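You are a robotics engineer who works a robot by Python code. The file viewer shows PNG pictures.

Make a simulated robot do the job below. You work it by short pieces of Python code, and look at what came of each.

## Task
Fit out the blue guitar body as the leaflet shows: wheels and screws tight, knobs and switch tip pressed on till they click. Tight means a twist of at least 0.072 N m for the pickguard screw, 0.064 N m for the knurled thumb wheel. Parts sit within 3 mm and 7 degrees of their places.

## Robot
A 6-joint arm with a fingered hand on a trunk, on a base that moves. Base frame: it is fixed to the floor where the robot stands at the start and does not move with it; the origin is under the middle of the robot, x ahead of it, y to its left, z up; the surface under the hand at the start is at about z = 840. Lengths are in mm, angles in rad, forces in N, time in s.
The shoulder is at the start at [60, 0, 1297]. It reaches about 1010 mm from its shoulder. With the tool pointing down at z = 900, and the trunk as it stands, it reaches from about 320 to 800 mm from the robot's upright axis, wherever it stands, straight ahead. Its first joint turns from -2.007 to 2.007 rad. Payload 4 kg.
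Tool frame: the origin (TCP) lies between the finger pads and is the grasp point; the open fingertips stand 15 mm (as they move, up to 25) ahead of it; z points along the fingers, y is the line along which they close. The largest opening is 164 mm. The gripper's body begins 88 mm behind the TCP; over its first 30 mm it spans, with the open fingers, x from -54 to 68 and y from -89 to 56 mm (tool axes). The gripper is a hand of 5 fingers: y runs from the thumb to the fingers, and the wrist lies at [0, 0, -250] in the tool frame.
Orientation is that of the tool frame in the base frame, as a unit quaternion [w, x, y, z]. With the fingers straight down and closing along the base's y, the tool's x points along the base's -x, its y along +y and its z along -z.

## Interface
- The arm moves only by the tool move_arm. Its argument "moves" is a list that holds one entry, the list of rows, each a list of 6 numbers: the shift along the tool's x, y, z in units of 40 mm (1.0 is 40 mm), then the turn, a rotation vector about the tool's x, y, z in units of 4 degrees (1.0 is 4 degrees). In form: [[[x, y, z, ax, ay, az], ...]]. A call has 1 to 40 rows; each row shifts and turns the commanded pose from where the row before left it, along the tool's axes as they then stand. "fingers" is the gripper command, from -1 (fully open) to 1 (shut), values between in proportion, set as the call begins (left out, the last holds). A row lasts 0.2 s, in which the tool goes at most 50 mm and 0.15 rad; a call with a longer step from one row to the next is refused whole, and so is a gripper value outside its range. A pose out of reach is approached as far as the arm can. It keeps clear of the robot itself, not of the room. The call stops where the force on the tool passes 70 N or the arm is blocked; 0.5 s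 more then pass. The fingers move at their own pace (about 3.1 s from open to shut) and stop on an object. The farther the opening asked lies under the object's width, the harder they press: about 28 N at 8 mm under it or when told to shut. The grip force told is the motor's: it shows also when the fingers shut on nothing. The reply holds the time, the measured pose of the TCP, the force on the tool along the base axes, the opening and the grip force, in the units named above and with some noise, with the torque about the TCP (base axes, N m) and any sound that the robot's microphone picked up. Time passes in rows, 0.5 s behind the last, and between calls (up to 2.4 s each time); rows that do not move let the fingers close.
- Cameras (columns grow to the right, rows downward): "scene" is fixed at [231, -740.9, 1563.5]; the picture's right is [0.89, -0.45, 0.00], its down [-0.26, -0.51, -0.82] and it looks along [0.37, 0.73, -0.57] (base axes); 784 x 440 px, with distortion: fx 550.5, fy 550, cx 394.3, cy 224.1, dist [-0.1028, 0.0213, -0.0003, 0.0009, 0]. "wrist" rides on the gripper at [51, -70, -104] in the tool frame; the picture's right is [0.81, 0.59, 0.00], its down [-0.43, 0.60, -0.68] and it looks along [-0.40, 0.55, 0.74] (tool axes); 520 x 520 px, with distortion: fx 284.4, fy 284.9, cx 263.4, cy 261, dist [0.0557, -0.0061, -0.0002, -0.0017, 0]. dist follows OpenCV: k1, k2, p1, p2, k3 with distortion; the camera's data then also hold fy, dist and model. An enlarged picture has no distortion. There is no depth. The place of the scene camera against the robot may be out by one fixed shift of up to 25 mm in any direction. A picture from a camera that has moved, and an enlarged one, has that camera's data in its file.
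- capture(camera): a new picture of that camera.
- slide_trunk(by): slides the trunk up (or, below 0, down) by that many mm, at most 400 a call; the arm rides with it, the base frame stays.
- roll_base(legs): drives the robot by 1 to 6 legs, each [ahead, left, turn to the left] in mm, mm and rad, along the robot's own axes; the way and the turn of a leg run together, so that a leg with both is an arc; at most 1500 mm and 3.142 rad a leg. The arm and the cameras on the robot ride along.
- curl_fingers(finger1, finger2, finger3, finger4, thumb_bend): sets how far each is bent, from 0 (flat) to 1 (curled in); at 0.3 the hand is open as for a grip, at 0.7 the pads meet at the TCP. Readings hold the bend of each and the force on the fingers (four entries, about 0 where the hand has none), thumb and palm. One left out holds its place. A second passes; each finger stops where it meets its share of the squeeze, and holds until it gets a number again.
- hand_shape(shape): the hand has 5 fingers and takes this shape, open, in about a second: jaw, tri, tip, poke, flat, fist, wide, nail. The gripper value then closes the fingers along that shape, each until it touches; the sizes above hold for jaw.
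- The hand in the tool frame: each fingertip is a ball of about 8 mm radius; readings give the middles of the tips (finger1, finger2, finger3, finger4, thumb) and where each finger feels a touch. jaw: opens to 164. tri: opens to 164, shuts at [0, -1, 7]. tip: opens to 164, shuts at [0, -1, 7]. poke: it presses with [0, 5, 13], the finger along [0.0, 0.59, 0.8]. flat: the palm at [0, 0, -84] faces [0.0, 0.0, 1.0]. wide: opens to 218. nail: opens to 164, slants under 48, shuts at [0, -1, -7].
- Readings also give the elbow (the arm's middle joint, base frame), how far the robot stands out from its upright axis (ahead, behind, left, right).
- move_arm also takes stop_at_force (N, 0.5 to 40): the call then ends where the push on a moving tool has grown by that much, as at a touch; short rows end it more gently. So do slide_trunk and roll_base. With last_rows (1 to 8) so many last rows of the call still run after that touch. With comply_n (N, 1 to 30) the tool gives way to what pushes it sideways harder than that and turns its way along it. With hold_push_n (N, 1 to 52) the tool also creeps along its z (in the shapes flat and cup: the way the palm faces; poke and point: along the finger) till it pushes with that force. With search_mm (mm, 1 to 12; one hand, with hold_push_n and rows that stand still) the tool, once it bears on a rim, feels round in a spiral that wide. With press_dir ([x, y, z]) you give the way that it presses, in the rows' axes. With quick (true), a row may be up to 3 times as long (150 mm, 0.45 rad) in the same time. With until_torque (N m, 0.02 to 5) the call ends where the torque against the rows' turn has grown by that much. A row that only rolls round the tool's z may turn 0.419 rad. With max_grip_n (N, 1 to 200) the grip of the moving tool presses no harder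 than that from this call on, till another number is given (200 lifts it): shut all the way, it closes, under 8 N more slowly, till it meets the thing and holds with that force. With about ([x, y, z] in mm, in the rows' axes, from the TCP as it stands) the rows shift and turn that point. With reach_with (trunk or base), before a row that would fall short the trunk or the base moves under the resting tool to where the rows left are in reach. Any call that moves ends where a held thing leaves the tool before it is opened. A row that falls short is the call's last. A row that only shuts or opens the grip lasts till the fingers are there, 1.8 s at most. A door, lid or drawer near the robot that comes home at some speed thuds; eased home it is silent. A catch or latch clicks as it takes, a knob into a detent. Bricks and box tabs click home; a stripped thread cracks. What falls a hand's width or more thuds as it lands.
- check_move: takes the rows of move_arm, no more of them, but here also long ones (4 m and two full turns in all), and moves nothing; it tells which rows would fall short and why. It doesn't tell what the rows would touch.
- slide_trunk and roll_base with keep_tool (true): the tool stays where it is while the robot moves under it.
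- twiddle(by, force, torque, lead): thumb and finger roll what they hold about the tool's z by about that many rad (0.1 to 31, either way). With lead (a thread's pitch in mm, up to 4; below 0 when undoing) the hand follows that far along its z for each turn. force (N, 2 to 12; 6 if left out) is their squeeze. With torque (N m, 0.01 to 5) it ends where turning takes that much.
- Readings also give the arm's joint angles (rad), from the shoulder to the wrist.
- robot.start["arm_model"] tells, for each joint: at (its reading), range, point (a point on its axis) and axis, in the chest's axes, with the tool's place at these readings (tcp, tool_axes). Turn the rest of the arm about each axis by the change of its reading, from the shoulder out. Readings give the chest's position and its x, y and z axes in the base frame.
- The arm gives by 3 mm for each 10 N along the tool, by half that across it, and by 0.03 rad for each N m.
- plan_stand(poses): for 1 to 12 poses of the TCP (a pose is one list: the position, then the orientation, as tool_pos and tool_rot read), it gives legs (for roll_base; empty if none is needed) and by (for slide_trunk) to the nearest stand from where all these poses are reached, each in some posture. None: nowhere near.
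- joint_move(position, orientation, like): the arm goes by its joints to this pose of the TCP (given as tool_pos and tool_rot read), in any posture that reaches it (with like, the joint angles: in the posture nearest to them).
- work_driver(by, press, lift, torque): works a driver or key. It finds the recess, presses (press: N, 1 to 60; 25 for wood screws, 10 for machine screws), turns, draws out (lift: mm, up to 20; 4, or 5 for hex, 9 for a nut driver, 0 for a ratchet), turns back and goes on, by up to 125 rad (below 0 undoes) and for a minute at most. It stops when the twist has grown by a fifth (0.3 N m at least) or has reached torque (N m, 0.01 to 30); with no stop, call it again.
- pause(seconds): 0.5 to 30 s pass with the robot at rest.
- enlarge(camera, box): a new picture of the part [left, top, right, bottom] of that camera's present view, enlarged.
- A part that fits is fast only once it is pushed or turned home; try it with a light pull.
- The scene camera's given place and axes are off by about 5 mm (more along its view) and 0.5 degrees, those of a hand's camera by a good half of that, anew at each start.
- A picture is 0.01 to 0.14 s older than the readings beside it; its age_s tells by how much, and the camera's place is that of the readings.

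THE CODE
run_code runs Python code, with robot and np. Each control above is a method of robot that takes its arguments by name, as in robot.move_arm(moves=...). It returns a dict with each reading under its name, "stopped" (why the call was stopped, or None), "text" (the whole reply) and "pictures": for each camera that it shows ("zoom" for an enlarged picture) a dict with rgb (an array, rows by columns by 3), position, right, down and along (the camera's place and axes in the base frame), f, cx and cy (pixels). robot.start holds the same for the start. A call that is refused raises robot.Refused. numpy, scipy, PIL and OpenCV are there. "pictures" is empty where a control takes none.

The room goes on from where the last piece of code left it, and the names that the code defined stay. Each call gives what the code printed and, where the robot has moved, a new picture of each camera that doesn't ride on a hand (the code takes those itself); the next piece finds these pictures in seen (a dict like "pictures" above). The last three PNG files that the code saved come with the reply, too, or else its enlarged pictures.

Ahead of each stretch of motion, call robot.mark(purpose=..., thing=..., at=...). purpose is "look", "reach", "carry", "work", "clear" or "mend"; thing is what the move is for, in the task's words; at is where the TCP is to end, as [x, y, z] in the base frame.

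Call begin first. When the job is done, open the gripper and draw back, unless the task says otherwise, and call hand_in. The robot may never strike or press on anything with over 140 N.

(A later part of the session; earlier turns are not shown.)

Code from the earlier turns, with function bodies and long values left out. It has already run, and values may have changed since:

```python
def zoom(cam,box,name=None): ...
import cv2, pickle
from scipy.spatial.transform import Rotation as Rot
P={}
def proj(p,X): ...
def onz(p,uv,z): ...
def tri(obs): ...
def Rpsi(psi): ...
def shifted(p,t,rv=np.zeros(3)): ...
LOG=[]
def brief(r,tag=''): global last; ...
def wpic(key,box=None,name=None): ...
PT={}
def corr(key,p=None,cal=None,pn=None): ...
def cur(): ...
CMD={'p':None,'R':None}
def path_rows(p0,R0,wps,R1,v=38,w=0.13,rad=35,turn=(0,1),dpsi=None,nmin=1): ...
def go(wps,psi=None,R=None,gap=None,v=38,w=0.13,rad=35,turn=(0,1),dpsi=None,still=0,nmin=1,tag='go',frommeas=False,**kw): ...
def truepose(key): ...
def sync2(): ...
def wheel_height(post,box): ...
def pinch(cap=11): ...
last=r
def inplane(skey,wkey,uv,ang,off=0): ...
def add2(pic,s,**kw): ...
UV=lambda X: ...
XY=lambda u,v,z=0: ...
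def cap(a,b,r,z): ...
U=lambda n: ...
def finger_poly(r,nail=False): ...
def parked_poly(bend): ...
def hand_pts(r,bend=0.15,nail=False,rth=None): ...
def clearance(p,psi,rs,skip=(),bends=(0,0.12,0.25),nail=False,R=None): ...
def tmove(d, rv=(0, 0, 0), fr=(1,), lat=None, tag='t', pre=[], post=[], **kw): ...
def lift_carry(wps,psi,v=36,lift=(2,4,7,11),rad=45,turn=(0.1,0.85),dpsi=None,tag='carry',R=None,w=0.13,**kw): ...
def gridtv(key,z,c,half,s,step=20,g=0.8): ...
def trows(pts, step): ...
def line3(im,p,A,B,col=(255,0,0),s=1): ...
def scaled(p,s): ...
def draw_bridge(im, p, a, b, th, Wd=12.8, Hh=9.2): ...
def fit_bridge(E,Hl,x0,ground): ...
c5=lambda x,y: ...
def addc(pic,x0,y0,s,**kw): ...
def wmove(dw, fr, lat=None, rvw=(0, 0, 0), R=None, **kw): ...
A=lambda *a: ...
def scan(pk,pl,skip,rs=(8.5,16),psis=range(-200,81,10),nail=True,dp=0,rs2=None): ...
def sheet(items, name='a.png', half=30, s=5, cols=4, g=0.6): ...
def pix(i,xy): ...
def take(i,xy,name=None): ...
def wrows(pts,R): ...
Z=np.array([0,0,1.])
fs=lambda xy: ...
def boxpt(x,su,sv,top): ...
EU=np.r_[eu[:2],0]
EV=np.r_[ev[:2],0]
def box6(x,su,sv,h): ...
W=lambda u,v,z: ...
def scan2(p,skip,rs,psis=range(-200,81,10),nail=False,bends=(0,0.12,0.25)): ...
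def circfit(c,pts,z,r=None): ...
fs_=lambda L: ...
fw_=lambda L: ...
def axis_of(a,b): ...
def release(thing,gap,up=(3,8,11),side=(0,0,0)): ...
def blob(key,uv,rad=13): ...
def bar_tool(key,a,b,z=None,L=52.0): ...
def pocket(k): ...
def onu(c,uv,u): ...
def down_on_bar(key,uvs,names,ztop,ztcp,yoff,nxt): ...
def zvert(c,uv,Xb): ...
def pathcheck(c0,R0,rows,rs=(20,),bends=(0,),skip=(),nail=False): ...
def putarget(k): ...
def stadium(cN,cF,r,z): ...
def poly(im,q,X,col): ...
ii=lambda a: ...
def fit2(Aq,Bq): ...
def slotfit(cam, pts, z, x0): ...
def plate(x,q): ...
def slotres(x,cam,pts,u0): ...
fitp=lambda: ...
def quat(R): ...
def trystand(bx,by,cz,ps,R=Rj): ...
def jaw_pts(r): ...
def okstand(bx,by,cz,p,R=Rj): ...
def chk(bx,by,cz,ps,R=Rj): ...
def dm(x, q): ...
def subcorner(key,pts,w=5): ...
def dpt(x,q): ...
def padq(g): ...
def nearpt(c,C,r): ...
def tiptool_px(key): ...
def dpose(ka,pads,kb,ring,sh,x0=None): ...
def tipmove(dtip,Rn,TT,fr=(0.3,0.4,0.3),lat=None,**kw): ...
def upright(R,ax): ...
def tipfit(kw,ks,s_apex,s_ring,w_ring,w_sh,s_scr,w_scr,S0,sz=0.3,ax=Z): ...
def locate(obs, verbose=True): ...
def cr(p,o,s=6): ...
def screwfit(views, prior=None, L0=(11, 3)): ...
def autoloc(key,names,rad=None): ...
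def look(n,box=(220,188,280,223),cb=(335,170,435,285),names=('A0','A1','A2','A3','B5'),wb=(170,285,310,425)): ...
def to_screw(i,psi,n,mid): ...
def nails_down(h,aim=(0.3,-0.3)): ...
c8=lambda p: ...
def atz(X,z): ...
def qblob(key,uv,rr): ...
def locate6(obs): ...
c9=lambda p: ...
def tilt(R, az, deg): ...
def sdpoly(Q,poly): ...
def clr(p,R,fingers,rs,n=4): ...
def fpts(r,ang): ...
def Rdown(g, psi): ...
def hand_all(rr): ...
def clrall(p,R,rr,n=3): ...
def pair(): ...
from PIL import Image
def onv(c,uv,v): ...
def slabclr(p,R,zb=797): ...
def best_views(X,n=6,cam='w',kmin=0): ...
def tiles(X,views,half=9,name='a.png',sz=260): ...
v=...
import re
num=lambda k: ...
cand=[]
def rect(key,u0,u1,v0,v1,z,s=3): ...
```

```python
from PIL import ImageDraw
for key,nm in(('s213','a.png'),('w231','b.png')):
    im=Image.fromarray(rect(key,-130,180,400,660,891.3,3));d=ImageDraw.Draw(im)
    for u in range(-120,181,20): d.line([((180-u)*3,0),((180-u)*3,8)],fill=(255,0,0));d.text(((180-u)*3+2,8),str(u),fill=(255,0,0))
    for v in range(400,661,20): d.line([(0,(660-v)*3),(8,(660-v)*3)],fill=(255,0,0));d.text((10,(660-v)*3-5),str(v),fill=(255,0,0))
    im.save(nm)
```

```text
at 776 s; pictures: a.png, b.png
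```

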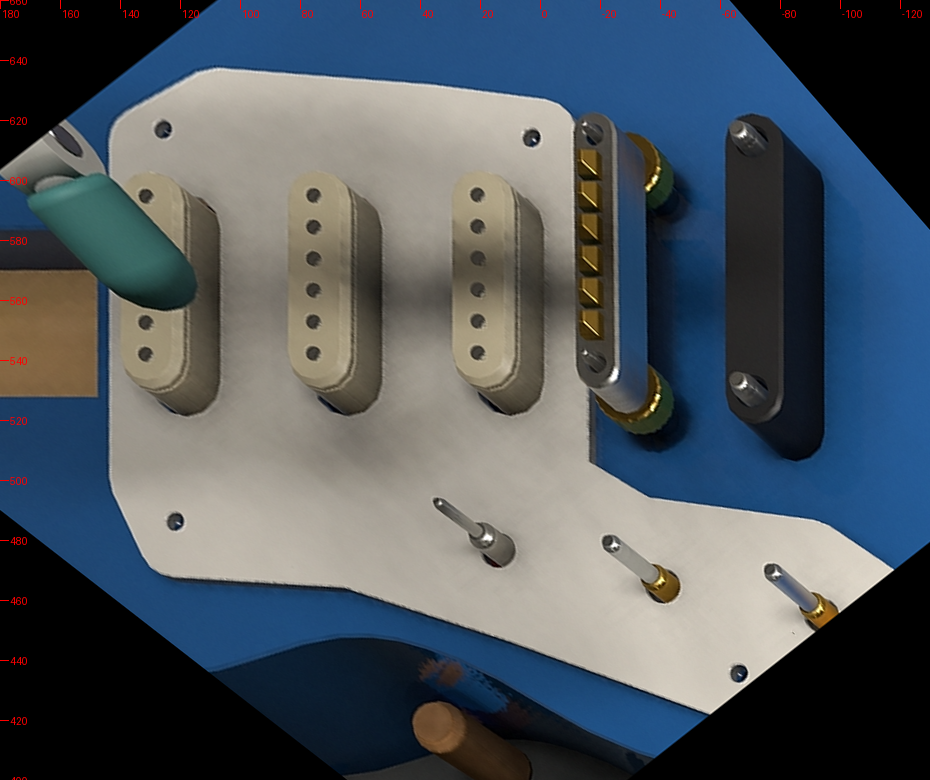

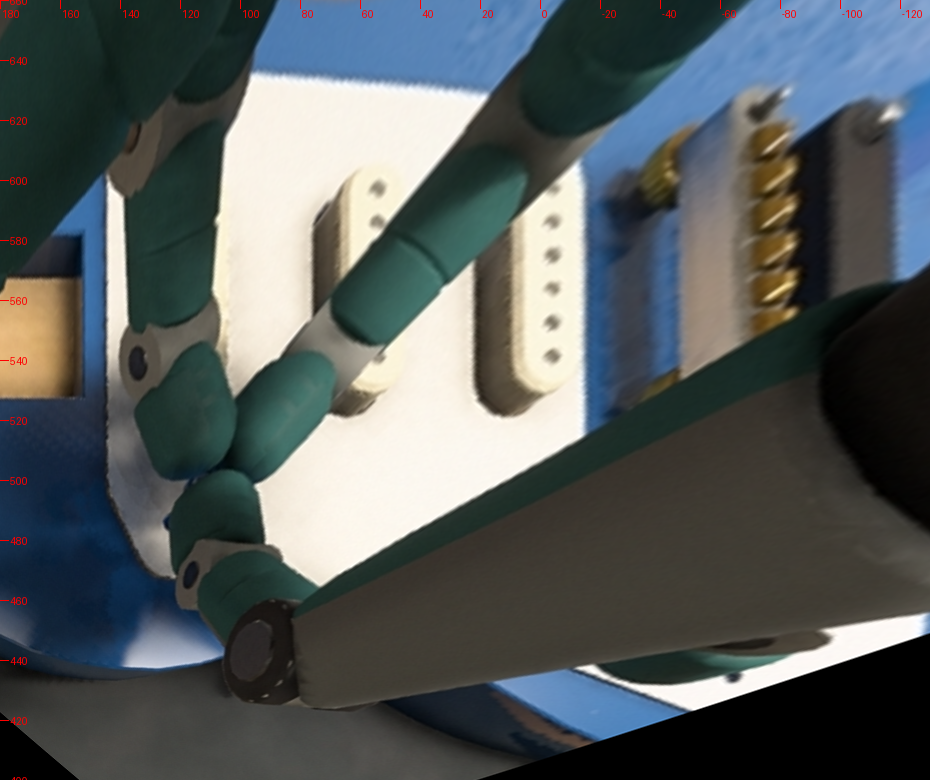

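```python
dirA=lambda A:W(np.cos(np.radians(A)),np.sin(np.radians(A)),0)
SK=('plate','body')
for hn in['t_FL','t_NR']:
    Hh=PT[hn].copy();Hh[2]=891.3
    print(hn)
    for A in range(0,360,15):
        pl=Hh+5*dirA(A)+Z*1.0;psl=115.1-A;psf=25.1-A
        a=clearance(pl,psl,(9.6,16.5),skip=SK,nail=True,bends=(0,))
        a=[x for x in a if x[1] not in SK]+[('', '',99)]
        b=sorted([x for d,z in((4.5,0.5),(1,5),(-6,9)) for x in clearance(Hh+d*dirA(A)+z*Z,psf,(16.5,),skip=SK,nail=True,bends=(0,)) if x[1] not in SK]+[('','',99)],key=lambda x:x[2])
        print(A,'lay psi %.0f'%psl,a[0],'| flip psi %.0f'%psf,b[0])
```

```text
t_FL
0 lay psi 115 ('f2', 'puC', -5.2) | flip psi 25 ('f2', 'puC', 10.7)
15 lay psi 100 ('f2', 'puC', -5.8) | flip psi 10 ('f1@0.00', 'scNL', 1.5)
30 lay psi 85 ('f1@0.00', 'puA', -6.3) | flip psi -5 ('th', 'puC', 5.3)
45 lay psi 70 ('f1@0.00', 'puA', -3.3) | flip psi -20 ('th', 'puC', -0.5)
60 lay psi 55 ('f1@0.00', 'puB', 3.0) | flip psi -35 ('th', 'puC', -4.5)
75 lay psi 40 ('f1@0.00', 'puB', -7.3) | flip psi -50 ('f4@0.00', 'scFR', -6.0)
90 lay psi 25 ('f1@0.00', 'puC', 14.5) | flip psi -65 ('f4@0.00', 'puA', -7.8)
105 lay psi 10 ('f1@0.00', 'scNL', 5.4) | flip psi -80 ('f4@0.00', 'puA', -1.8)
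120 lay psi -5 ('th', 'puC', 10.3) | flip psi -95 ('f4@0.00', 'puB', -0.4)
135 lay psi -20 ('th', 'puC', 3.7) | flip psi -110 ('f4@0.00', 'puB', -0.4)
150 lay psi -35 ('th', 'puC', -2.8) | flip psi -125 ('f4@0.00', 'scNL', 9.8)
165 lay psi -50 ('f4@0.00', 'scFR', -6.2) | flip psi -140 ('f4@0.00', 'scNL', 2.6)
180 lay psi -65 ('f4@0.00', 'puA', -7.3) | flip psi -155 ('f3', 'puC', 4.7)
195 lay psi -80 ('f4@0.00', 'puA', -5.4) | flip psi -170 ('f3', 'puC', -1.8)
210 lay psi -95 ('th', 'puC', 0.0) | flip psi -185 ('f3', 'puC', -7.3)
225 lay psi -110 ('f4@0.00', 'puB', 5.1) | flip psi -200 ('f3', 'puC', -8.0)
240 lay psi -125 ('th', 'puC', 9.1) | flip psi -215 ('f3', 'puC', -7.5)
255 lay psi -140 ('f4@0.00', 'scNL', -0.5) | flip psi -230 ('f3', 'puC', -1.7)
270 lay psi -155 ('f3', 'puC', -1.1) | flip psi -245 ('f2', 'puC', -7.2)
285 lay psi -170 ('f3', 'puC', -6.7) | flip psi -260 ('f2', 'puC', -8.0)
300 lay psi -185 ('f3', 'puC', -7.5) | flip psi -275 ('f1@0.00', 'puA', -7.8)
315 lay psi -200 ('f3', 'puC', -6.9) | flip psi -290 ('f1@0.00', 'puA', -3.7)
330 lay psi -215 ('f3', 'puC', -2.1) | flip psi -305 ('f1@0.00', 'puB', 1.5)
345 lay psi -230 ('f2', 'puC', -1.8) | flip psi -320 ('f1@0.00', 'puB', -2.7)
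t_NR
0 lay psi 115 ('th', 'potA', 5.9) | flip psi 25 ('f4@0.00', 'tail', -2.4)
15 lay psi 100 ('f4@0.00', 'switch', 12.9) | flip psi 10 ('f3', 'potA', -9.5)
30 lay psi 85 ('f4@0.00', 'puA', -7.3) | flip psi -5 ('f3', 'potA', -5.3)
45 lay psi 70 ('th', 'potB', -1.5) | flip psi -20 ('f3', 'potA', 4.2)
60 lay psi 55 ('th', 'potB', -9.4) | flip psi -35 ('f2', 'potA', 2.1)
75 lay psi 40 ('th', 'potB', -6.1) | flip psi -50 ('f2', 'potA', -7.5)
90 lay psi 25 ('f3', 'potA', -6.9) | flip psi -65 ('f2', 'potA', -7.7)
105 lay psi 10 ('f3', 'potA', -8.0) | flip psi -80 ('f3', 'potB', -6.9)
120 lay psi -5 ('f3', 'potA', 0.9) | flip psi -95 ('f3', 'potB', -8.8)
135 lay psi -20 ('f2', 'potA', 8.0) | flip psi -110 ('f3', 'potB', 0.1)
150 lay psi -35 ('f2', 'potA', 0.0) | flip psi -125 ('f1@0.00', 'puA', -0.3)
165 lay psi -50 ('f2', 'potA', -7.5) | flip psi -140 ('f2', 'potB', -5.0)
180 lay psi -65 ('f2', 'potA', -6.0) | flip psi -155 ('f2', 'potB', -9.5)
195 lay psi -80 ('f3', 'potB', -9.4) | flip psi -170 ('f2', 'potB', -2.8)
210 lay psi -95 ('f3', 'potB', -2.8) | flip psi -185 ('f1@0.00', 'tail', -5.6)
225 lay psi -110 ('f1@0.00', 'switch', 5.2) | flip psi -200 ('th', 'potA', -7.3)
240 lay psi -125 ('f2', 'potB', 1.0) | flip psi -215 ('th', 'potA', -6.0)
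255 lay psi -140 ('f2', 'potB', -6.6) | flip psi -230 ('th', 'potA', 2.3)
270 lay psi -155 ('f2', 'potB', -8.2) | flip psi -245 ('th', 'potA', 11.1)
285 lay psi -170 ('f2', 'potB', -1.0) | flip psi -260 ('f4@0.00', 'switch', 7.8)
300 lay psi -185 ('f1@0.00', 'tail', -8.0) | flip psi -275 ('f4@0.00', 'puA', -3.7)
315 lay psi -200 ('th', 'potA', -4.1) | flip psi -290 ('th', 'potB', -6.4)
330 lay psi -215 ('th', 'potA', -8.2) | flip psi -305 ('f4@0.00', 'bridge', -8.8)
345 lay psi -230 ('th', 'potA', -2.1) | flip psi -320 ('f4@0.00', 'tail', -4.2)
at 776 s; pictures: none, as the robot has not moved
```

```python
c=corr('w289');hc=onz(c,(261,296),842.2);tp_=onz(c,(255,192),840.3);print(UV(hc),UV(tp_),UV(truepose('w289')[0]),UV(cur()[0]))
HC=hc.copy()
c0,R0=sync2()
Rn=Rpsi(-155);tg=W(-557.7,421,897)
wps=[c0+9*Z-7*EV,W(-557.5,400,890),tg]
rows=path_rows(c0,R0,wps,Rn,30,0.13,20,(0.1,1.0))
p,R=c0,R0
def slabclr2(p,R,rr,zb=800):
    X,rad,N=hand_all(rr);Wp=X@R.T+p;out={}
    dv=np.maximum(0,362.5-Wp@EV);dz=np.maximum(0,np.maximum(Wp[:,2]-837.7,zb-Wp[:,2]));d=np.hypot(dv,dz)-rad
    for nm in set(N): out[nm]=round(float(d[[i for i,x in enumerate(N) if x==nm]].min()),1)
    return sorted(out.items(),key=lambda x:x[1])[:3]
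rr=dict(f1=120,f2=16,f3=120,f4=16,th=120)
for r_ in rows:
    p=p+R@np.array(r_[:3])*40;R=R@Rot.from_rotvec(np.radians(np.array(r_[3:])*4)).as_matrix()
    print(UV(p),slabclr2(p,R,rr),[x for x in clrall(p,R,rr,6) if x[1]!='table'][:2])
print(robot.check_move(moves=[rows])['text'])
```

```text
[-558.65  421.08  842.2 ] [-558.06  431.03  840.3 ] [-557.1   415.33  860.04] [-558.16  414.8   859.3 ]
[-557.63  411.71  863.98] [('f4', 11.4), ('f2', 11.6), ('f3', 13.3)] [('f4', 'tray', 13.1), ('f4', 'bars', 33.0)]
[-557.63  410.04  866.38] [('f4', 12.9), ('f2', 14.2), ('f3', 16.1)] [('f4', 'tray', 17.7), ('f4', 'bars', 37.3)]
[-557.62  408.12  869.83] [('f4', 15.5), ('f2', 17.8), ('f3', 19.1)] [('f4', 'tray', 23.5), ('f4', 'bars', 42.7)]
[-557.6   406.44  873.41] [('f4', 17.9), ('f2', 20.9), ('f3', 22.4)] [('f4', 'tray', 29.0), ('f4', 'bars', 47.5)]
[-557.58  404.91  877.06] [('f4', 20.6), ('f2', 24.2), ('f3', 26.6)] [('f4', 'tray', 34.1), ('f4', 'bars', 51.9)]
[-557.56  403.56  880.78] [('f4', 23.6), ('f2', 27.6), ('f3', 32.2)] [('f4', 'tray', 38.9), ('f4', 'bars', 56.4)]
[-557.54  402.92  884.67] [('f4', 27.1), ('f2', 31.2), ('f3', 35.7)] [('f4', 'tray', 42.6), ('f4', 'bars', 59.8)]
[-557.54  403.79  888.48] [('f4', 30.8), ('f2', 34.8), ('f3', 36.0)] [('f4', 'tray', 45.8), ('f4', 'bars', 62.5)]
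[-557.56  406.37  891.43] [('f4', 33.9), ('f3', 36.0), ('f2', 37.6)] [('f4', 'tray', 48.7), ('th', 'bars', 64.3)]
[-557.59  409.86  893.25] [('f4', 36.2), ('f3', 37.9), ('f2', 39.3)] [('f4', 'tray', 50.8), ('th', 'bars', 58.7)]
[-557.63  413.6   894.53] [('f4', 38.3), ('f2', 40.5), ('f3', 42.5)] [('f4', 'tray', 52.8), ('th', 'bars', 53.0)]
[-557.67  417.35  895.78] [('f4', 40.6), ('f2', 41.8), ('f3', 49.8)] [('th', 'bars', 47.6), ('f4', 'tray', 55.1)]
[-557.69  420.09  896.7 ] [('f4', 42.5), ('f2', 42.8), ('f3', 56.7)] [('th', 'bars', 44.1), ('th', 'tray', 52.5)]
[-557.7  421.   897. ] [('f4', 43.1), ('f2', 43.1), ('f1', 58.3)] [('th', 'bars', 43.0), ('th', 'tray', 51.4)]
every row is in reach
fingertips at the last pose, as now bent (base frame): [[704.0, -247.0, 908.0], [632.0, -336.0, 887.0], [595.0, -442.0, 907.0], [601.0, -329.0, 887.0], [567.0, -219.0, 909.0]]
at 776 s; pictures: scene
```

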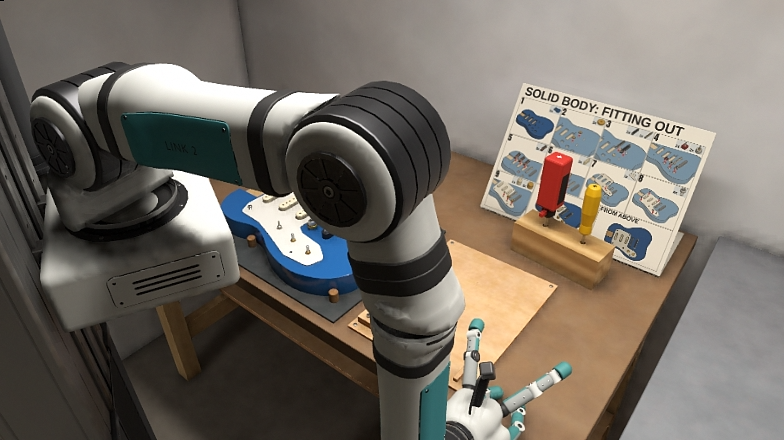

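```python
robot.mark(purpose='mend',thing='dropped pickguard screw',at=[float(a) for a in tg])
r=go(wps,R=Rn,v=30,w=0.13,rad=20,turn=(0.1,1.0),tag='upright')
brief(robot.hand_shape(shape='nail'),'nail')
print(last['joint angles'])
wpic('w290',(170,130,270,230),'a.png');P['s290']=zoom('scene',(484,390,524,414),'b.png')
print(proj(corr('w290'),HC))
```

```text
upright t 779.2 pos [617.7, -327.4, 897.5] psi -154.9 zaxis [0.002, -0.002, -1.0] F [1.0, 0.4, 0.0] T [0.0, 0.01, 0.01] gap 123.9 grip 0.0 ff [0.0, 0.0, 0.0, 0.0, 0.1, 0.0] stopped None
    > joints allow a turn about the tool's z of: [2.269, -3.665]
    err [-0.12 -0.95  0.5 ]
nail t 780.1 pos [617.5, -327.4, 897.4] psi -155.0 zaxis [0.002, -0.002, -1.0] F [-0.6, -0.1, 0.3] T [0.01, 0.01, 0.0] gap 163.1 grip 0.1 ff [0.0, 0.0, 0.1, 0.1, 0.0, 0.0] stopped None
[0.487, 0.862, 0.0, 1.864, 0.003, 0.41, 0.649]
[478.26 323.19]
at 780 s; pictures: scene, a.png, b.png
```

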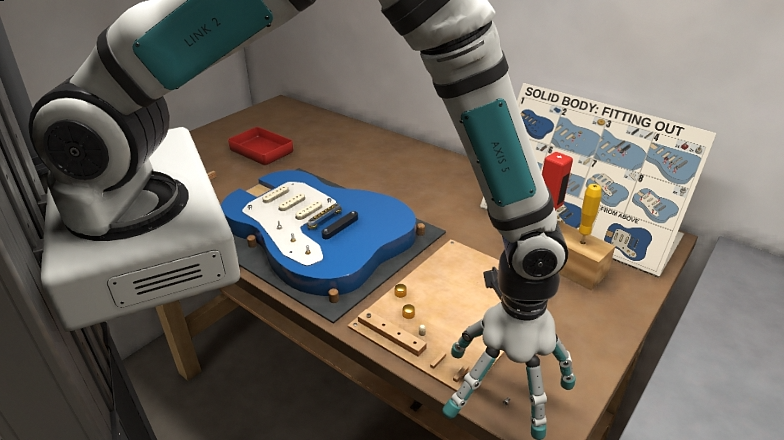

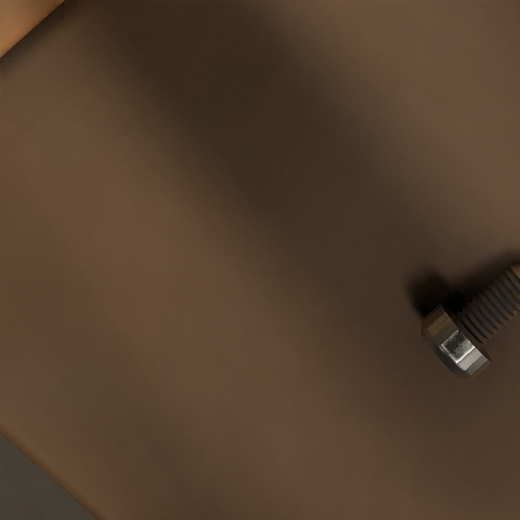

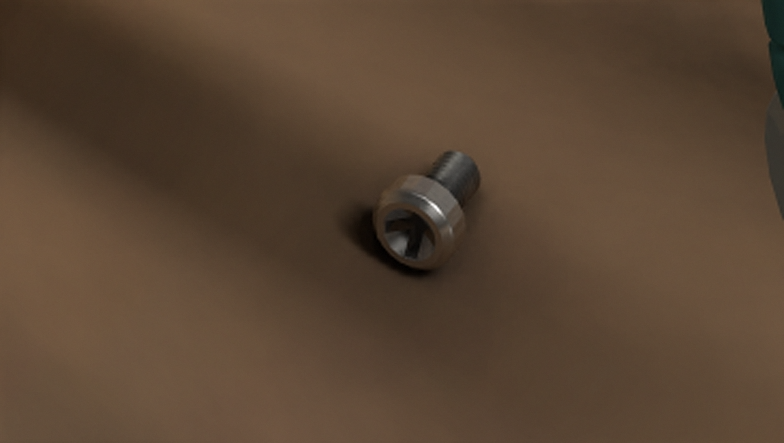

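```python
wpic('w290_b',(230,160,290,220),'a.png')
P['s290_b']=zoom('scene',(350,275,480,370),'b.png');P['s290_c']=zoom('scene',(235,175,365,275),'c.png')
P['s290_d']=zoom('scene',(388,278,428,322));P['s290_e']=zoom('scene',(408,320,438,352));P['s290_f']=zoom('scene',(263,180,303,203))
```

```text
at 780 s; pictures: a.png, b.png, c.png
```

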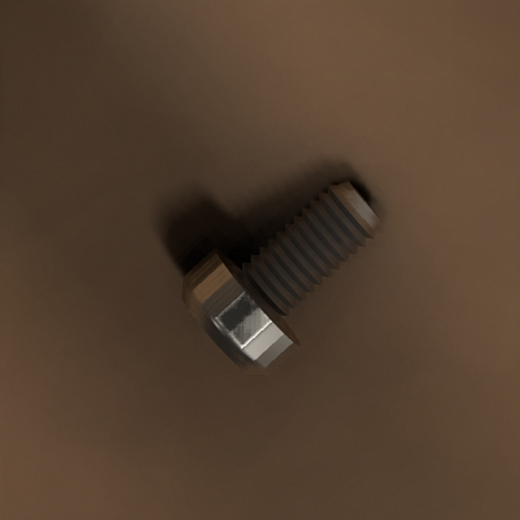

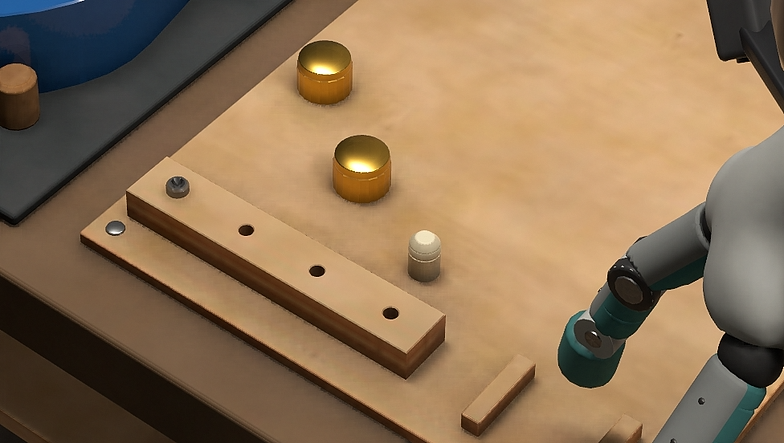

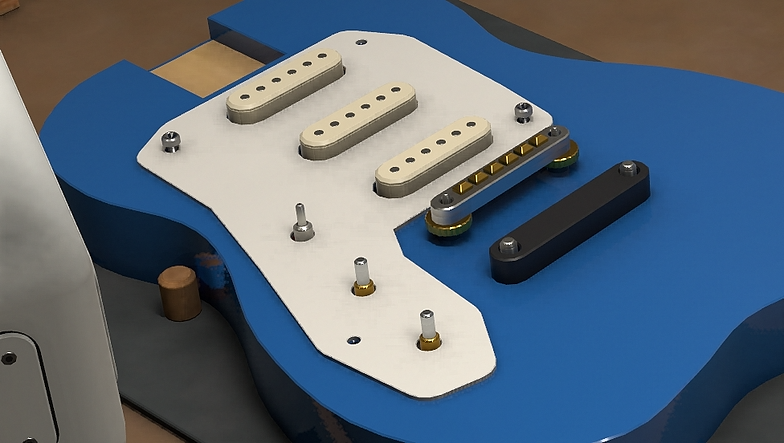

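```python
c=corr('w290_b');tp,tR=truepose('w290_b')
hc=onz(c,(241,311),842.2);tp_=onz(c,(360,201),840.0);print('head',UV(hc),'tip',UV(tp_),'tool',tR.T@(hc-tp),tR.T@(tp_-tp))
X,res=tri([(c,(241,311)),(corr('s290'),(420,222))]);print(UV(X),res,UV(onz(corr('s290'),(420,222),842.2)))
h=tR.T@(hc-tp)
c0,R0=sync2()
tg=c0+tR@np.array([h[0]-0.3,h[1]+0.5,0]);tg[2]=853
robot.mark(purpose='mend',thing='dropped pickguard screw',at=[float(a) for a in np.r_[tg[:2],839]])
r=go([np.r_[tg[:2],880],tg],R=Rpsi(-155),gap=19,v=3.4,nmin=14,tag='over screw')
wpic('w291',(222,190,302,270),'a.png');P['s291']=zoom('scene',(484,390,524,414),'b.png')
```

```text
head [-558.97  417.6   842.2 ] tip [-557.97  428.75  840.  ] tool [-2.32  2.43 53.52] [ 8.82  1.37 55.72]
[-558.4   418.02  843.41] [0.03 0.03] [-558.03  418.9   842.2 ]
over screw t 786.1 pos [616.3, -330.1, 853.3] psi -155.0 zaxis [0.002, -0.002, -1.0] F [0.4, -0.3, 0.1] T [-0.01, 0.01, -0.03] gap 19.1 grip 0.1 ff [0.0, 0.1, 0.0, 0.0, 0.1, 0.0] stopped None
    > joints allow a turn about the tool's z of: [2.269, -3.665]
    err [0.57 0.25 0.3 ]
at 786 s; pictures: scene, a.png, b.png
```

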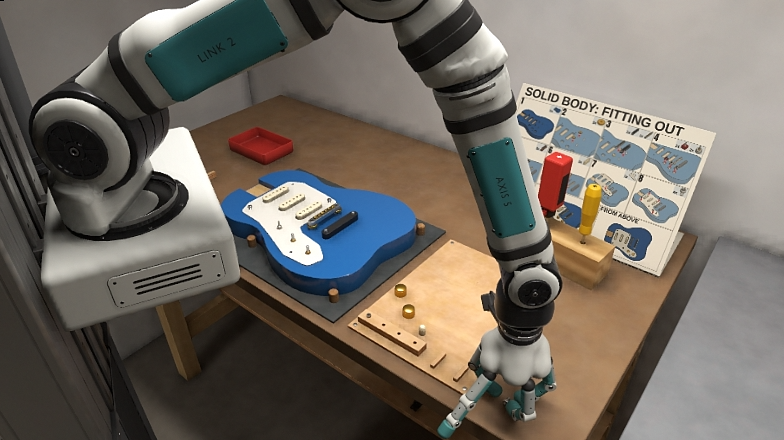

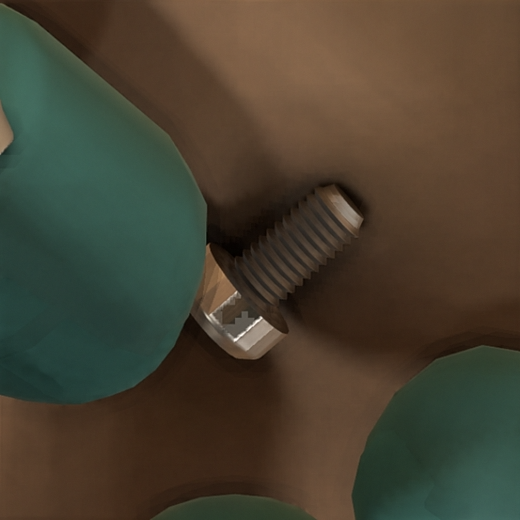

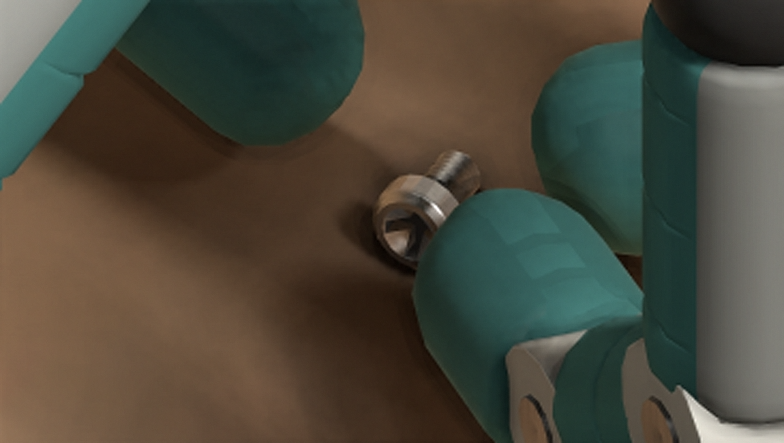

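```python
c=corr('w291');tp,tR=truepose('w291')
hc=onz(c,(236,303),842.2);tp_=onz(c,(346,203),840.0);print('head',UV(hc),'tip',UV(tp_),'tool',tR.T@(hc-tp),tR.T@(tp_-tp),UV(tp),UV(cur()[0]))
X,res=tri([(c,(236,303)),(corr('s291'),(420,222))]);print(UV(X),res,tR.T@(X-tp))
def ring(c,C,a,r,n=40):
    e1=np.cross(a,Z);e1/=np.linalg.norm(e1) if np.linalg.norm(e1)>1e-6 else 1
    if np.linalg.norm(e1)<1e-6: e1=EU
    e2=np.cross(a,e1);t=np.linspace(0,2*np.pi,n);return proj(c,C+r*(np.outer(np.cos(t),e1)+np.outer(np.sin(t),e2)))
def drawscrew(key,U_,a,name,s=1.5):
    # U_: centre of the head's underside; a: axis toward the tip
    c=corr(key);im=Image.fromarray(P[key]['rgb']);im=im.resize((int(im.width*s),int(im.height*s)),Image.LANCZOS);d=ImageDraw.Draw(im)
    for t,r_ in((0,4.5),(-3.9,4.5),(-4.7,3.7),(9.35,2.5),(10,1.85)): d.line([tuple(q*s) for q in ring(c,U_+a*t,a,r_)+0.5],fill=(255,0,0))
    im.save(name)
a=(tp_-hc)/np.linalg.norm(tp_-hc);drawscrew('w291',hc+a*2.0,a,'a.png');drawscrew('s291',hc+a*2.0,a,'b.png',1.2);print(np.linalg.norm(tp_-hc))
```

```text
head [-558.78  417.89  842.2 ] tip [-557.46  429.06  840.  ] tool [0.48 0.62 8.55] [11.64 -0.75 10.77] [-558.15  417.4   850.75] [-560.36  418.07  853.3 ]
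[-558.27  418.28  843.03] [0. 0.] [0.87 0.11 7.72]
11.462134919415936
at 786 s; pictures: a.png, b.png
```

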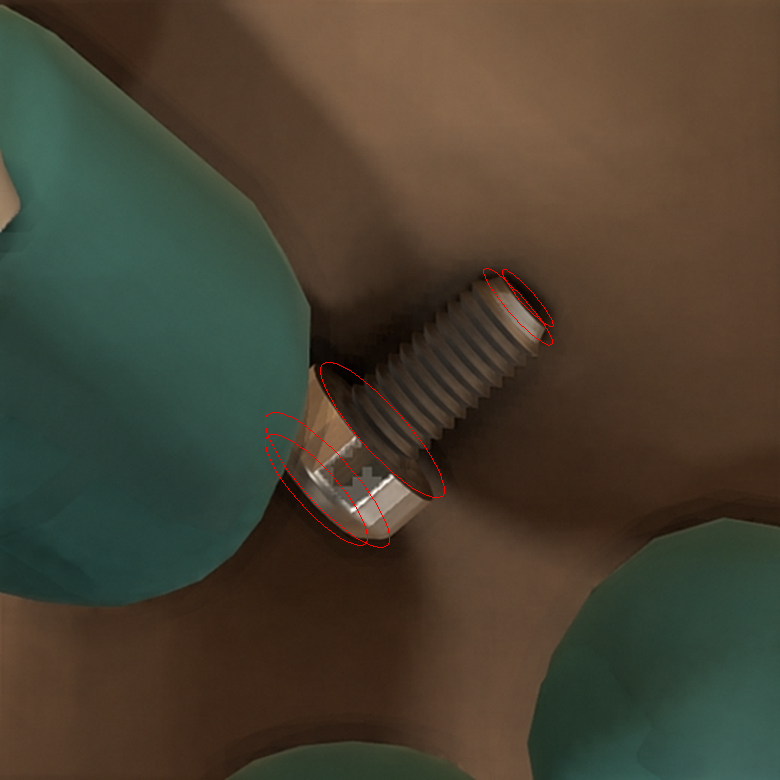

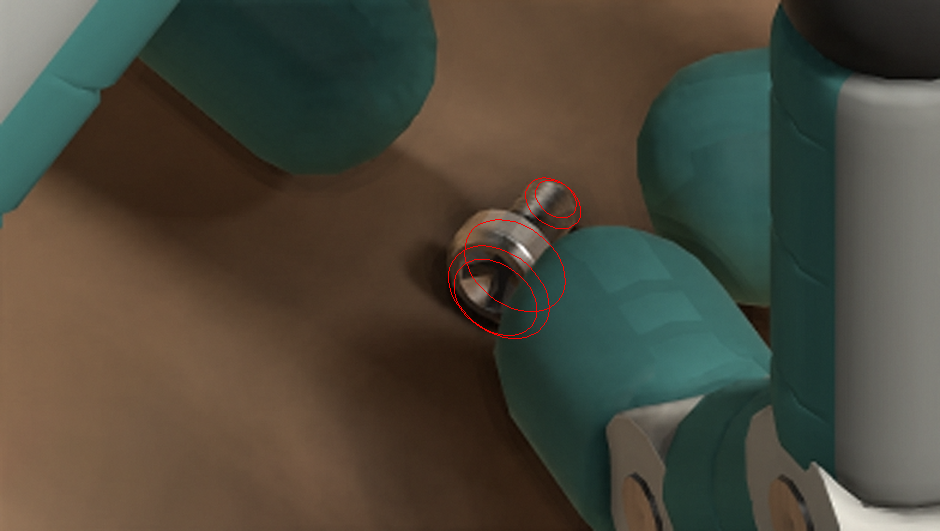

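```python
fr=np.array([2.5,3,2.5,2,1.2,1,1,1,0.8])
r=tmove((0.2,0.8,fr.sum()),fr=fr/fr.sum(),lat=(0.6,0.4),stop_at_force=2.2,tag='nails down')
wpic('w292',(222,200,302,280),'a.png');P['s292']=zoom('scene',(484,390,524,414),'b.png')
tp,tR=truepose('w292');print(UV(tp))
```

```text
nails down t 788.3 pos [617.8, -330.2, 839.9] psi -155.0 zaxis [0.002, -0.002, -1.0] F [-0.5, -0.8, 0.7] T [0.03, 0.03, 0.01] gap 19.1 grip 0.0 ff [0.0, 0.2, 0.0, 0.0, 0.2, 0.1] stopped stopped in row 8: the force on the tool changed by as much as was asked; the commanded pose now lies on the row's line, as far along as the tool got
    > joints allow a turn about the tool's z of: [2.269, -3.665]
    > stopped in row 8: the force on the tool changed by as much as was asked; the commanded pose now lies on the row's line, as far along as the tool got
[-558.82  418.69  839.26]
at 788 s; pictures: scene, a.png, b.png
```

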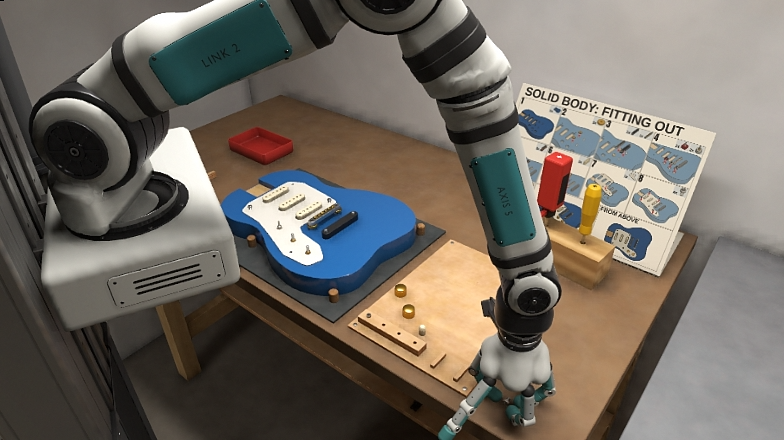

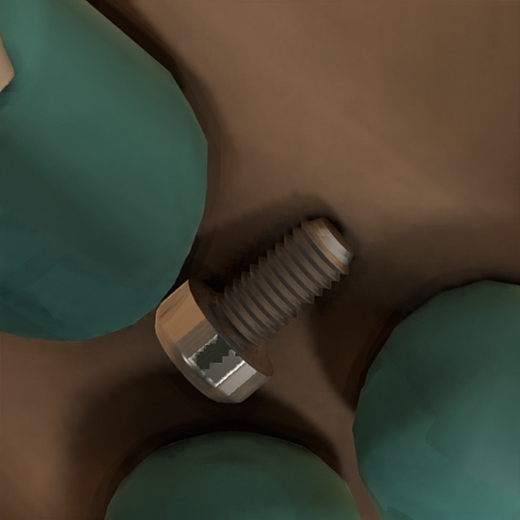

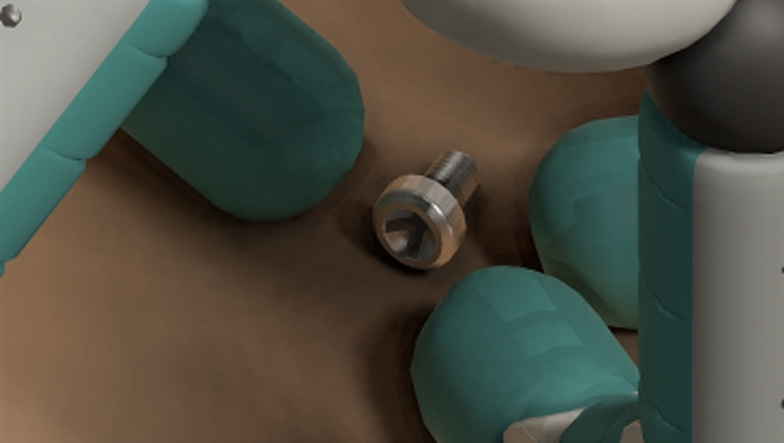

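```python
c=corr('w292');tp,tR=truepose('w292')
for zt in(838.2,839.0):
    cc=shifted(c,np.array([0,0,zt-tp[2]]),np.zeros(3));t2=np.r_[tp[:2],zt]
    hc=onz(cc,(213,341),842.2);tp_=onz(cc,(336,239),840.0);print(zt,'tool',tR.T@(hc-t2),tR.T@(tp_-t2),np.linalg.norm(hc-tp_))
print(last['fingertips'])
```

```text
838.2 tool [-0.36 -0.59 -4.  ] [10.97 -1.55 -1.78] 11.588374569327437
839.0 tool [-0.79 -0.06 -3.2 ] [10.64 -1.04 -0.98] 11.686301987388028
[[113.5, -37.4, -11.0], [10.3, 14.2, -7.3], [-10.8, 13.6, -6.4], [-113.1, -37.2, -10.5], [0.4, -17.4, -7.1]]
at 788 s; pictures: none, as the robot has not moved
```

```python
robot.mark(purpose='mend',thing='dropped pickguard screw',at=[float(a) for a in cur()[0]])
CMD['p']=None
r=brief(robot.move_arm(moves=[[[0.]*6]*6],fingers=1,max_grip_n=5,hold_push_n=3),'pinch')
print(last['fingertips'])
wpic('w293',(222,200,302,280),'a.png');P['s293']=zoom('scene',(484,390,524,414),'b.png')
```

```text
pinch t 790.5 pos [618.0, -329.1, 841.3] psi -155.0 zaxis [0.005, 0.003, -1.0] F [1.6, 1.0, 2.3] T [0.21, -0.22, 0.05] gap 4.5 grip 5.6 ff [2.8, 3.3, 2.5, 0.0, 2.8, 0.1] stopped None
    > mean force: [0.24, 0.31, 3.61]
    > touch: [[103.6, -34.3, 2.5], [2.1, 4.9, -3.2], [-1.0, 5.8, -2.6], -, [0.6, -3.0, -4.3]]
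    > joints allow a turn about the tool's z of: [2.269, -3.665]
[[104.7, -33.7, -4.1], [6.7, 8.7, -7.6], [-7.1, 8.5, -7.7], [-93.7, -29.6, 2.7], [-0.2, -9.2, -7.9]]
at 791 s; pictures: scene, a.png, b.png
```

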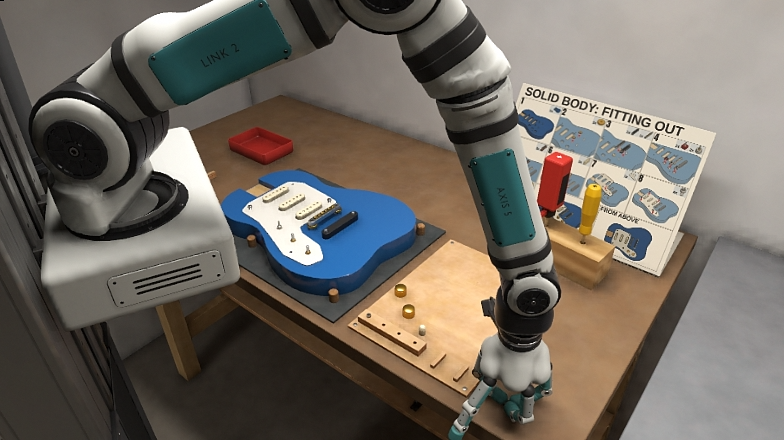

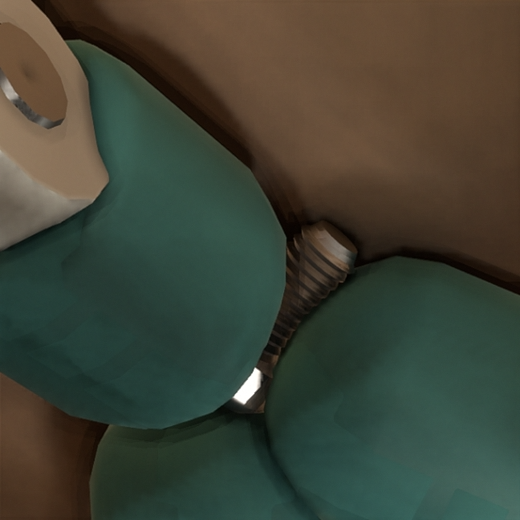

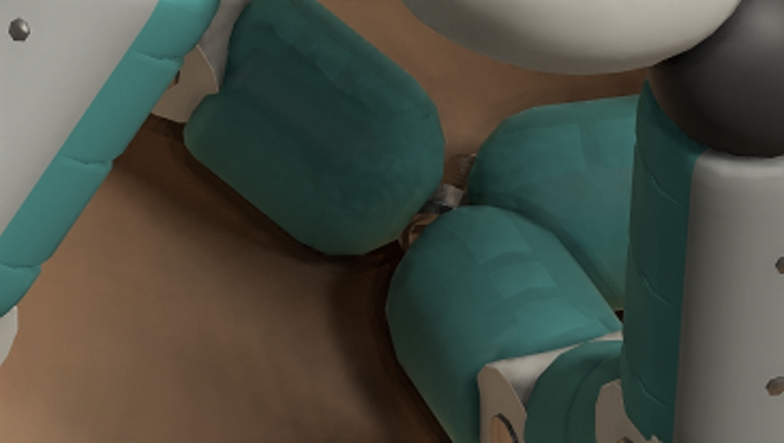

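```python
c0,R0=sync2()
robot.mark(purpose='mend',thing='dropped pickguard screw',at=[float(a) for a in c0+20*Z])
fr=np.array([1.5,2.5,4,5,5,2.])
r=wmove((0,0,20),fr/fr.sum(),tag='lift')
print(last['fingertips'])
wpic('w294',(222,200,302,280),'a.png');P['s294']=zoom('scene',(488,381,528,405),'b.png')
```

```text
lift t 792.1 pos [617.9, -330.6, 860.7] psi -155.0 zaxis [-0.002, -0.0, -1.0] F [-0.6, 0.1, 0.0] T [0.01, -0.02, 0.06] gap 4.0 grip 5.3 ff [0.0, 3.4, 2.9, 0.0, 2.6, 0.0] stopped None
    > touch: [-, [1.1, 4.2, -1.5], [-0.7, 6.4, -0.4], -, [-0.1, -3.9, -3.2]]
    > joints allow a turn about the tool's z of: [2.269, -3.665]
[[95.0, -31.4, 2.5], [6.6, 8.4, -7.7], [-7.2, 9.2, -7.4], [-93.7, -29.6, 2.7], [-0.2, -9.2, -7.9]]
at 792 s; pictures: scene, a.png, b.png
```

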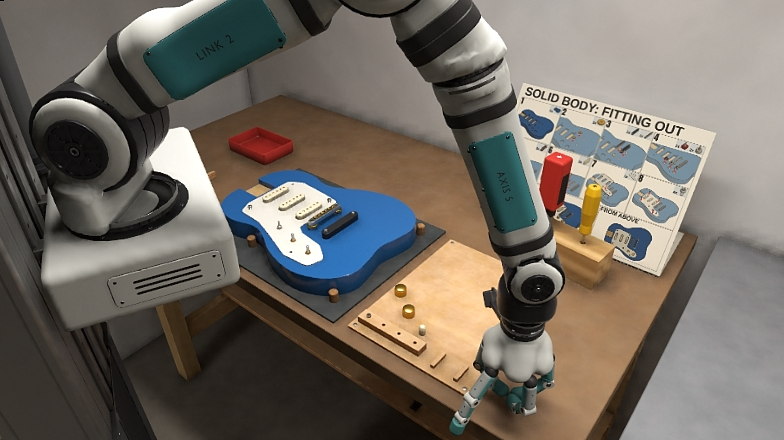

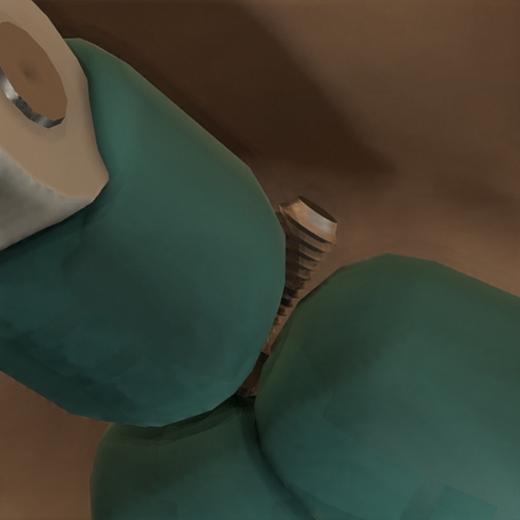

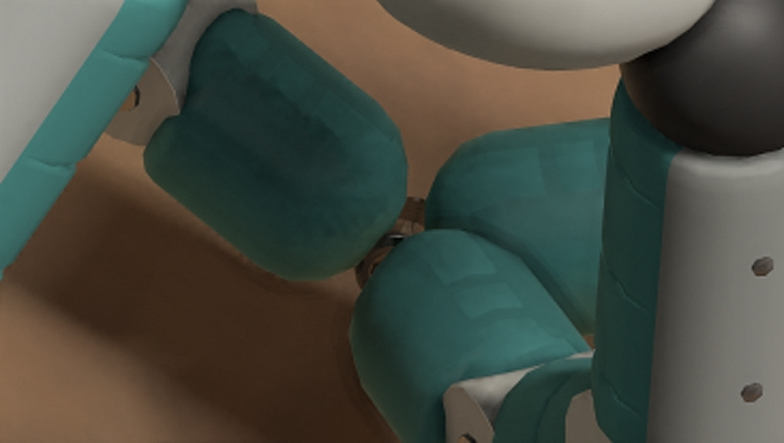

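```python
brief(robot.curl_fingers(finger1=0,finger4=0),'idle up');print(last['fingertips'])
wpic('w295',(222,200,302,280),'a.png');P['s295']=zoom('scene',(494,384,522,401),'b.png')
brief(robot.pause(seconds=2),'pause');print(last['fingertips'])
wpic('w296',(222,200,302,280),'c.png');P['s296']=zoom('scene',(494,384,522,401))
```

```text
idle up t 793.1 pos [617.8, -330.6, 860.6] psi -155.0 zaxis [-0.002, 0.002, -1.0] F [0.7, -0.1, 0.3] T [-0.03, 0.0, -0.02] gap 87.1 grip 4.3 ff [0.0, 3.1, 2.8, 0.0, 2.5, 0.0] stopped None
    > mean force: [0.09, -0.11, 0.05]
    > touch: [-, [1.1, 5.1, -1.0], [-1.7, 6.1, -0.1], -, [-0.4, -4.3, -3.1]]
[[98.9, -31.5, -0.2], [6.6, 8.4, -7.7], [-7.2, 9.2, -7.4], [-99.9, -32.0, -0.3], [-0.2, -9.2, -7.9]]
pause t 795.1 pos [617.8, -330.6, 860.6] psi -155.0 zaxis [-0.002, 0.002, -1.0] F [-0.1, -0.2, -0.1] T [-0.01, 0.01, 0.05] gap 88.2 grip 4.2 ff [0.1, 3.2, 2.8, 0.0, 2.5, 0.0] stopped None
    > mean force: [0.1, 0.01, -0.23]
    > touch: [-, [1.4, 5.0, -1.1], [-0.6, 6.2, -1.4], -, [0.0, -4.0, -2.3]]
[[99.9, -32.8, -0.8], [6.6, 8.4, -7.7], [-7.2, 9.2, -7.4], [-101.0, -32.7, -3.3], [-0.2, -9.2, -7.9]]
at 795 s; pictures: scene, a.png, b.png, c.png
```

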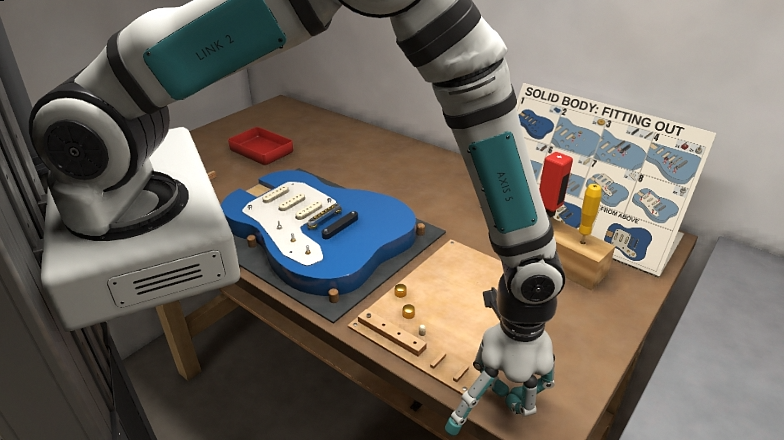

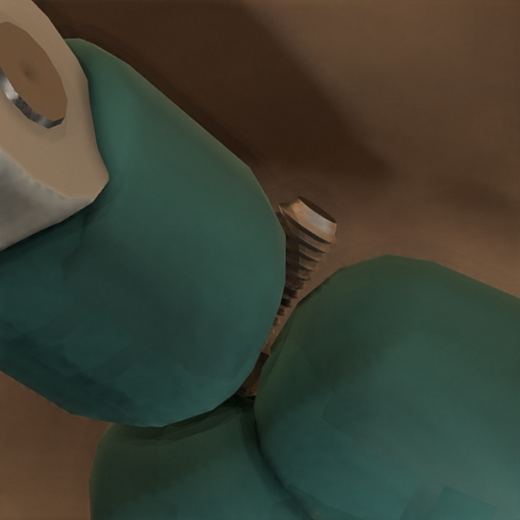

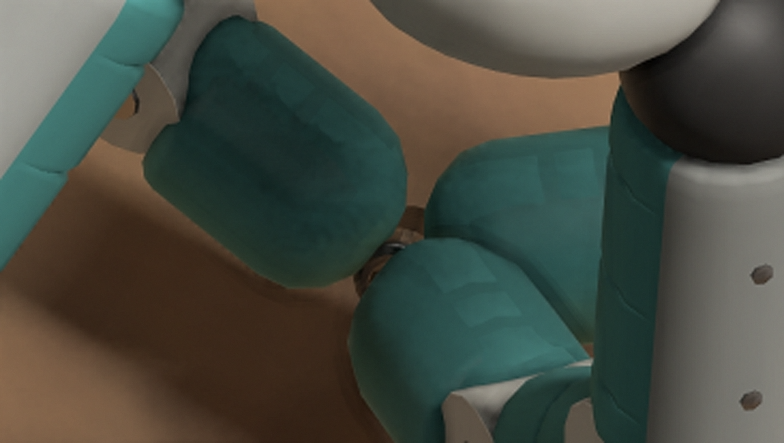

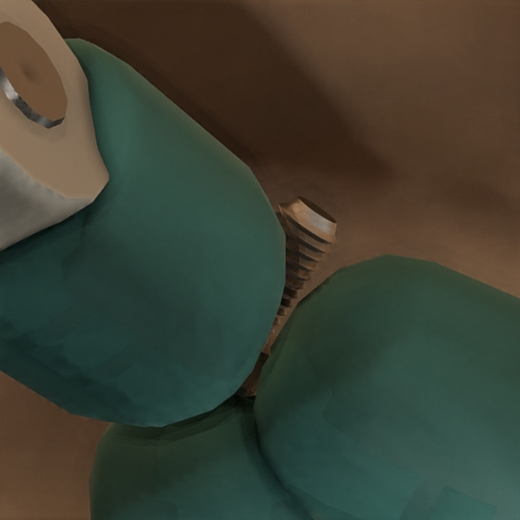

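```python
wpic('w296_b',(248,222,290,264),'a.png')
im=Image.fromarray(P['s296']['rgb'][180:320,320:460]).resize((840,840),Image.LANCZOS);im=Image.fromarray(np.clip((np.array(im)/255.)**0.6*255,0,255).astype(np.uint8));im.save('b.png')
im=Image.fromarray(P['w296_b']['rgb']).resize((1040,1040),Image.LANCZOS);im=Image.fromarray(np.clip((np.array(im)/255.)**0.6*255,0,255).astype(np.uint8));im.save('a.png')
```

```text
at 795 s; pictures: b.png, a.png
```

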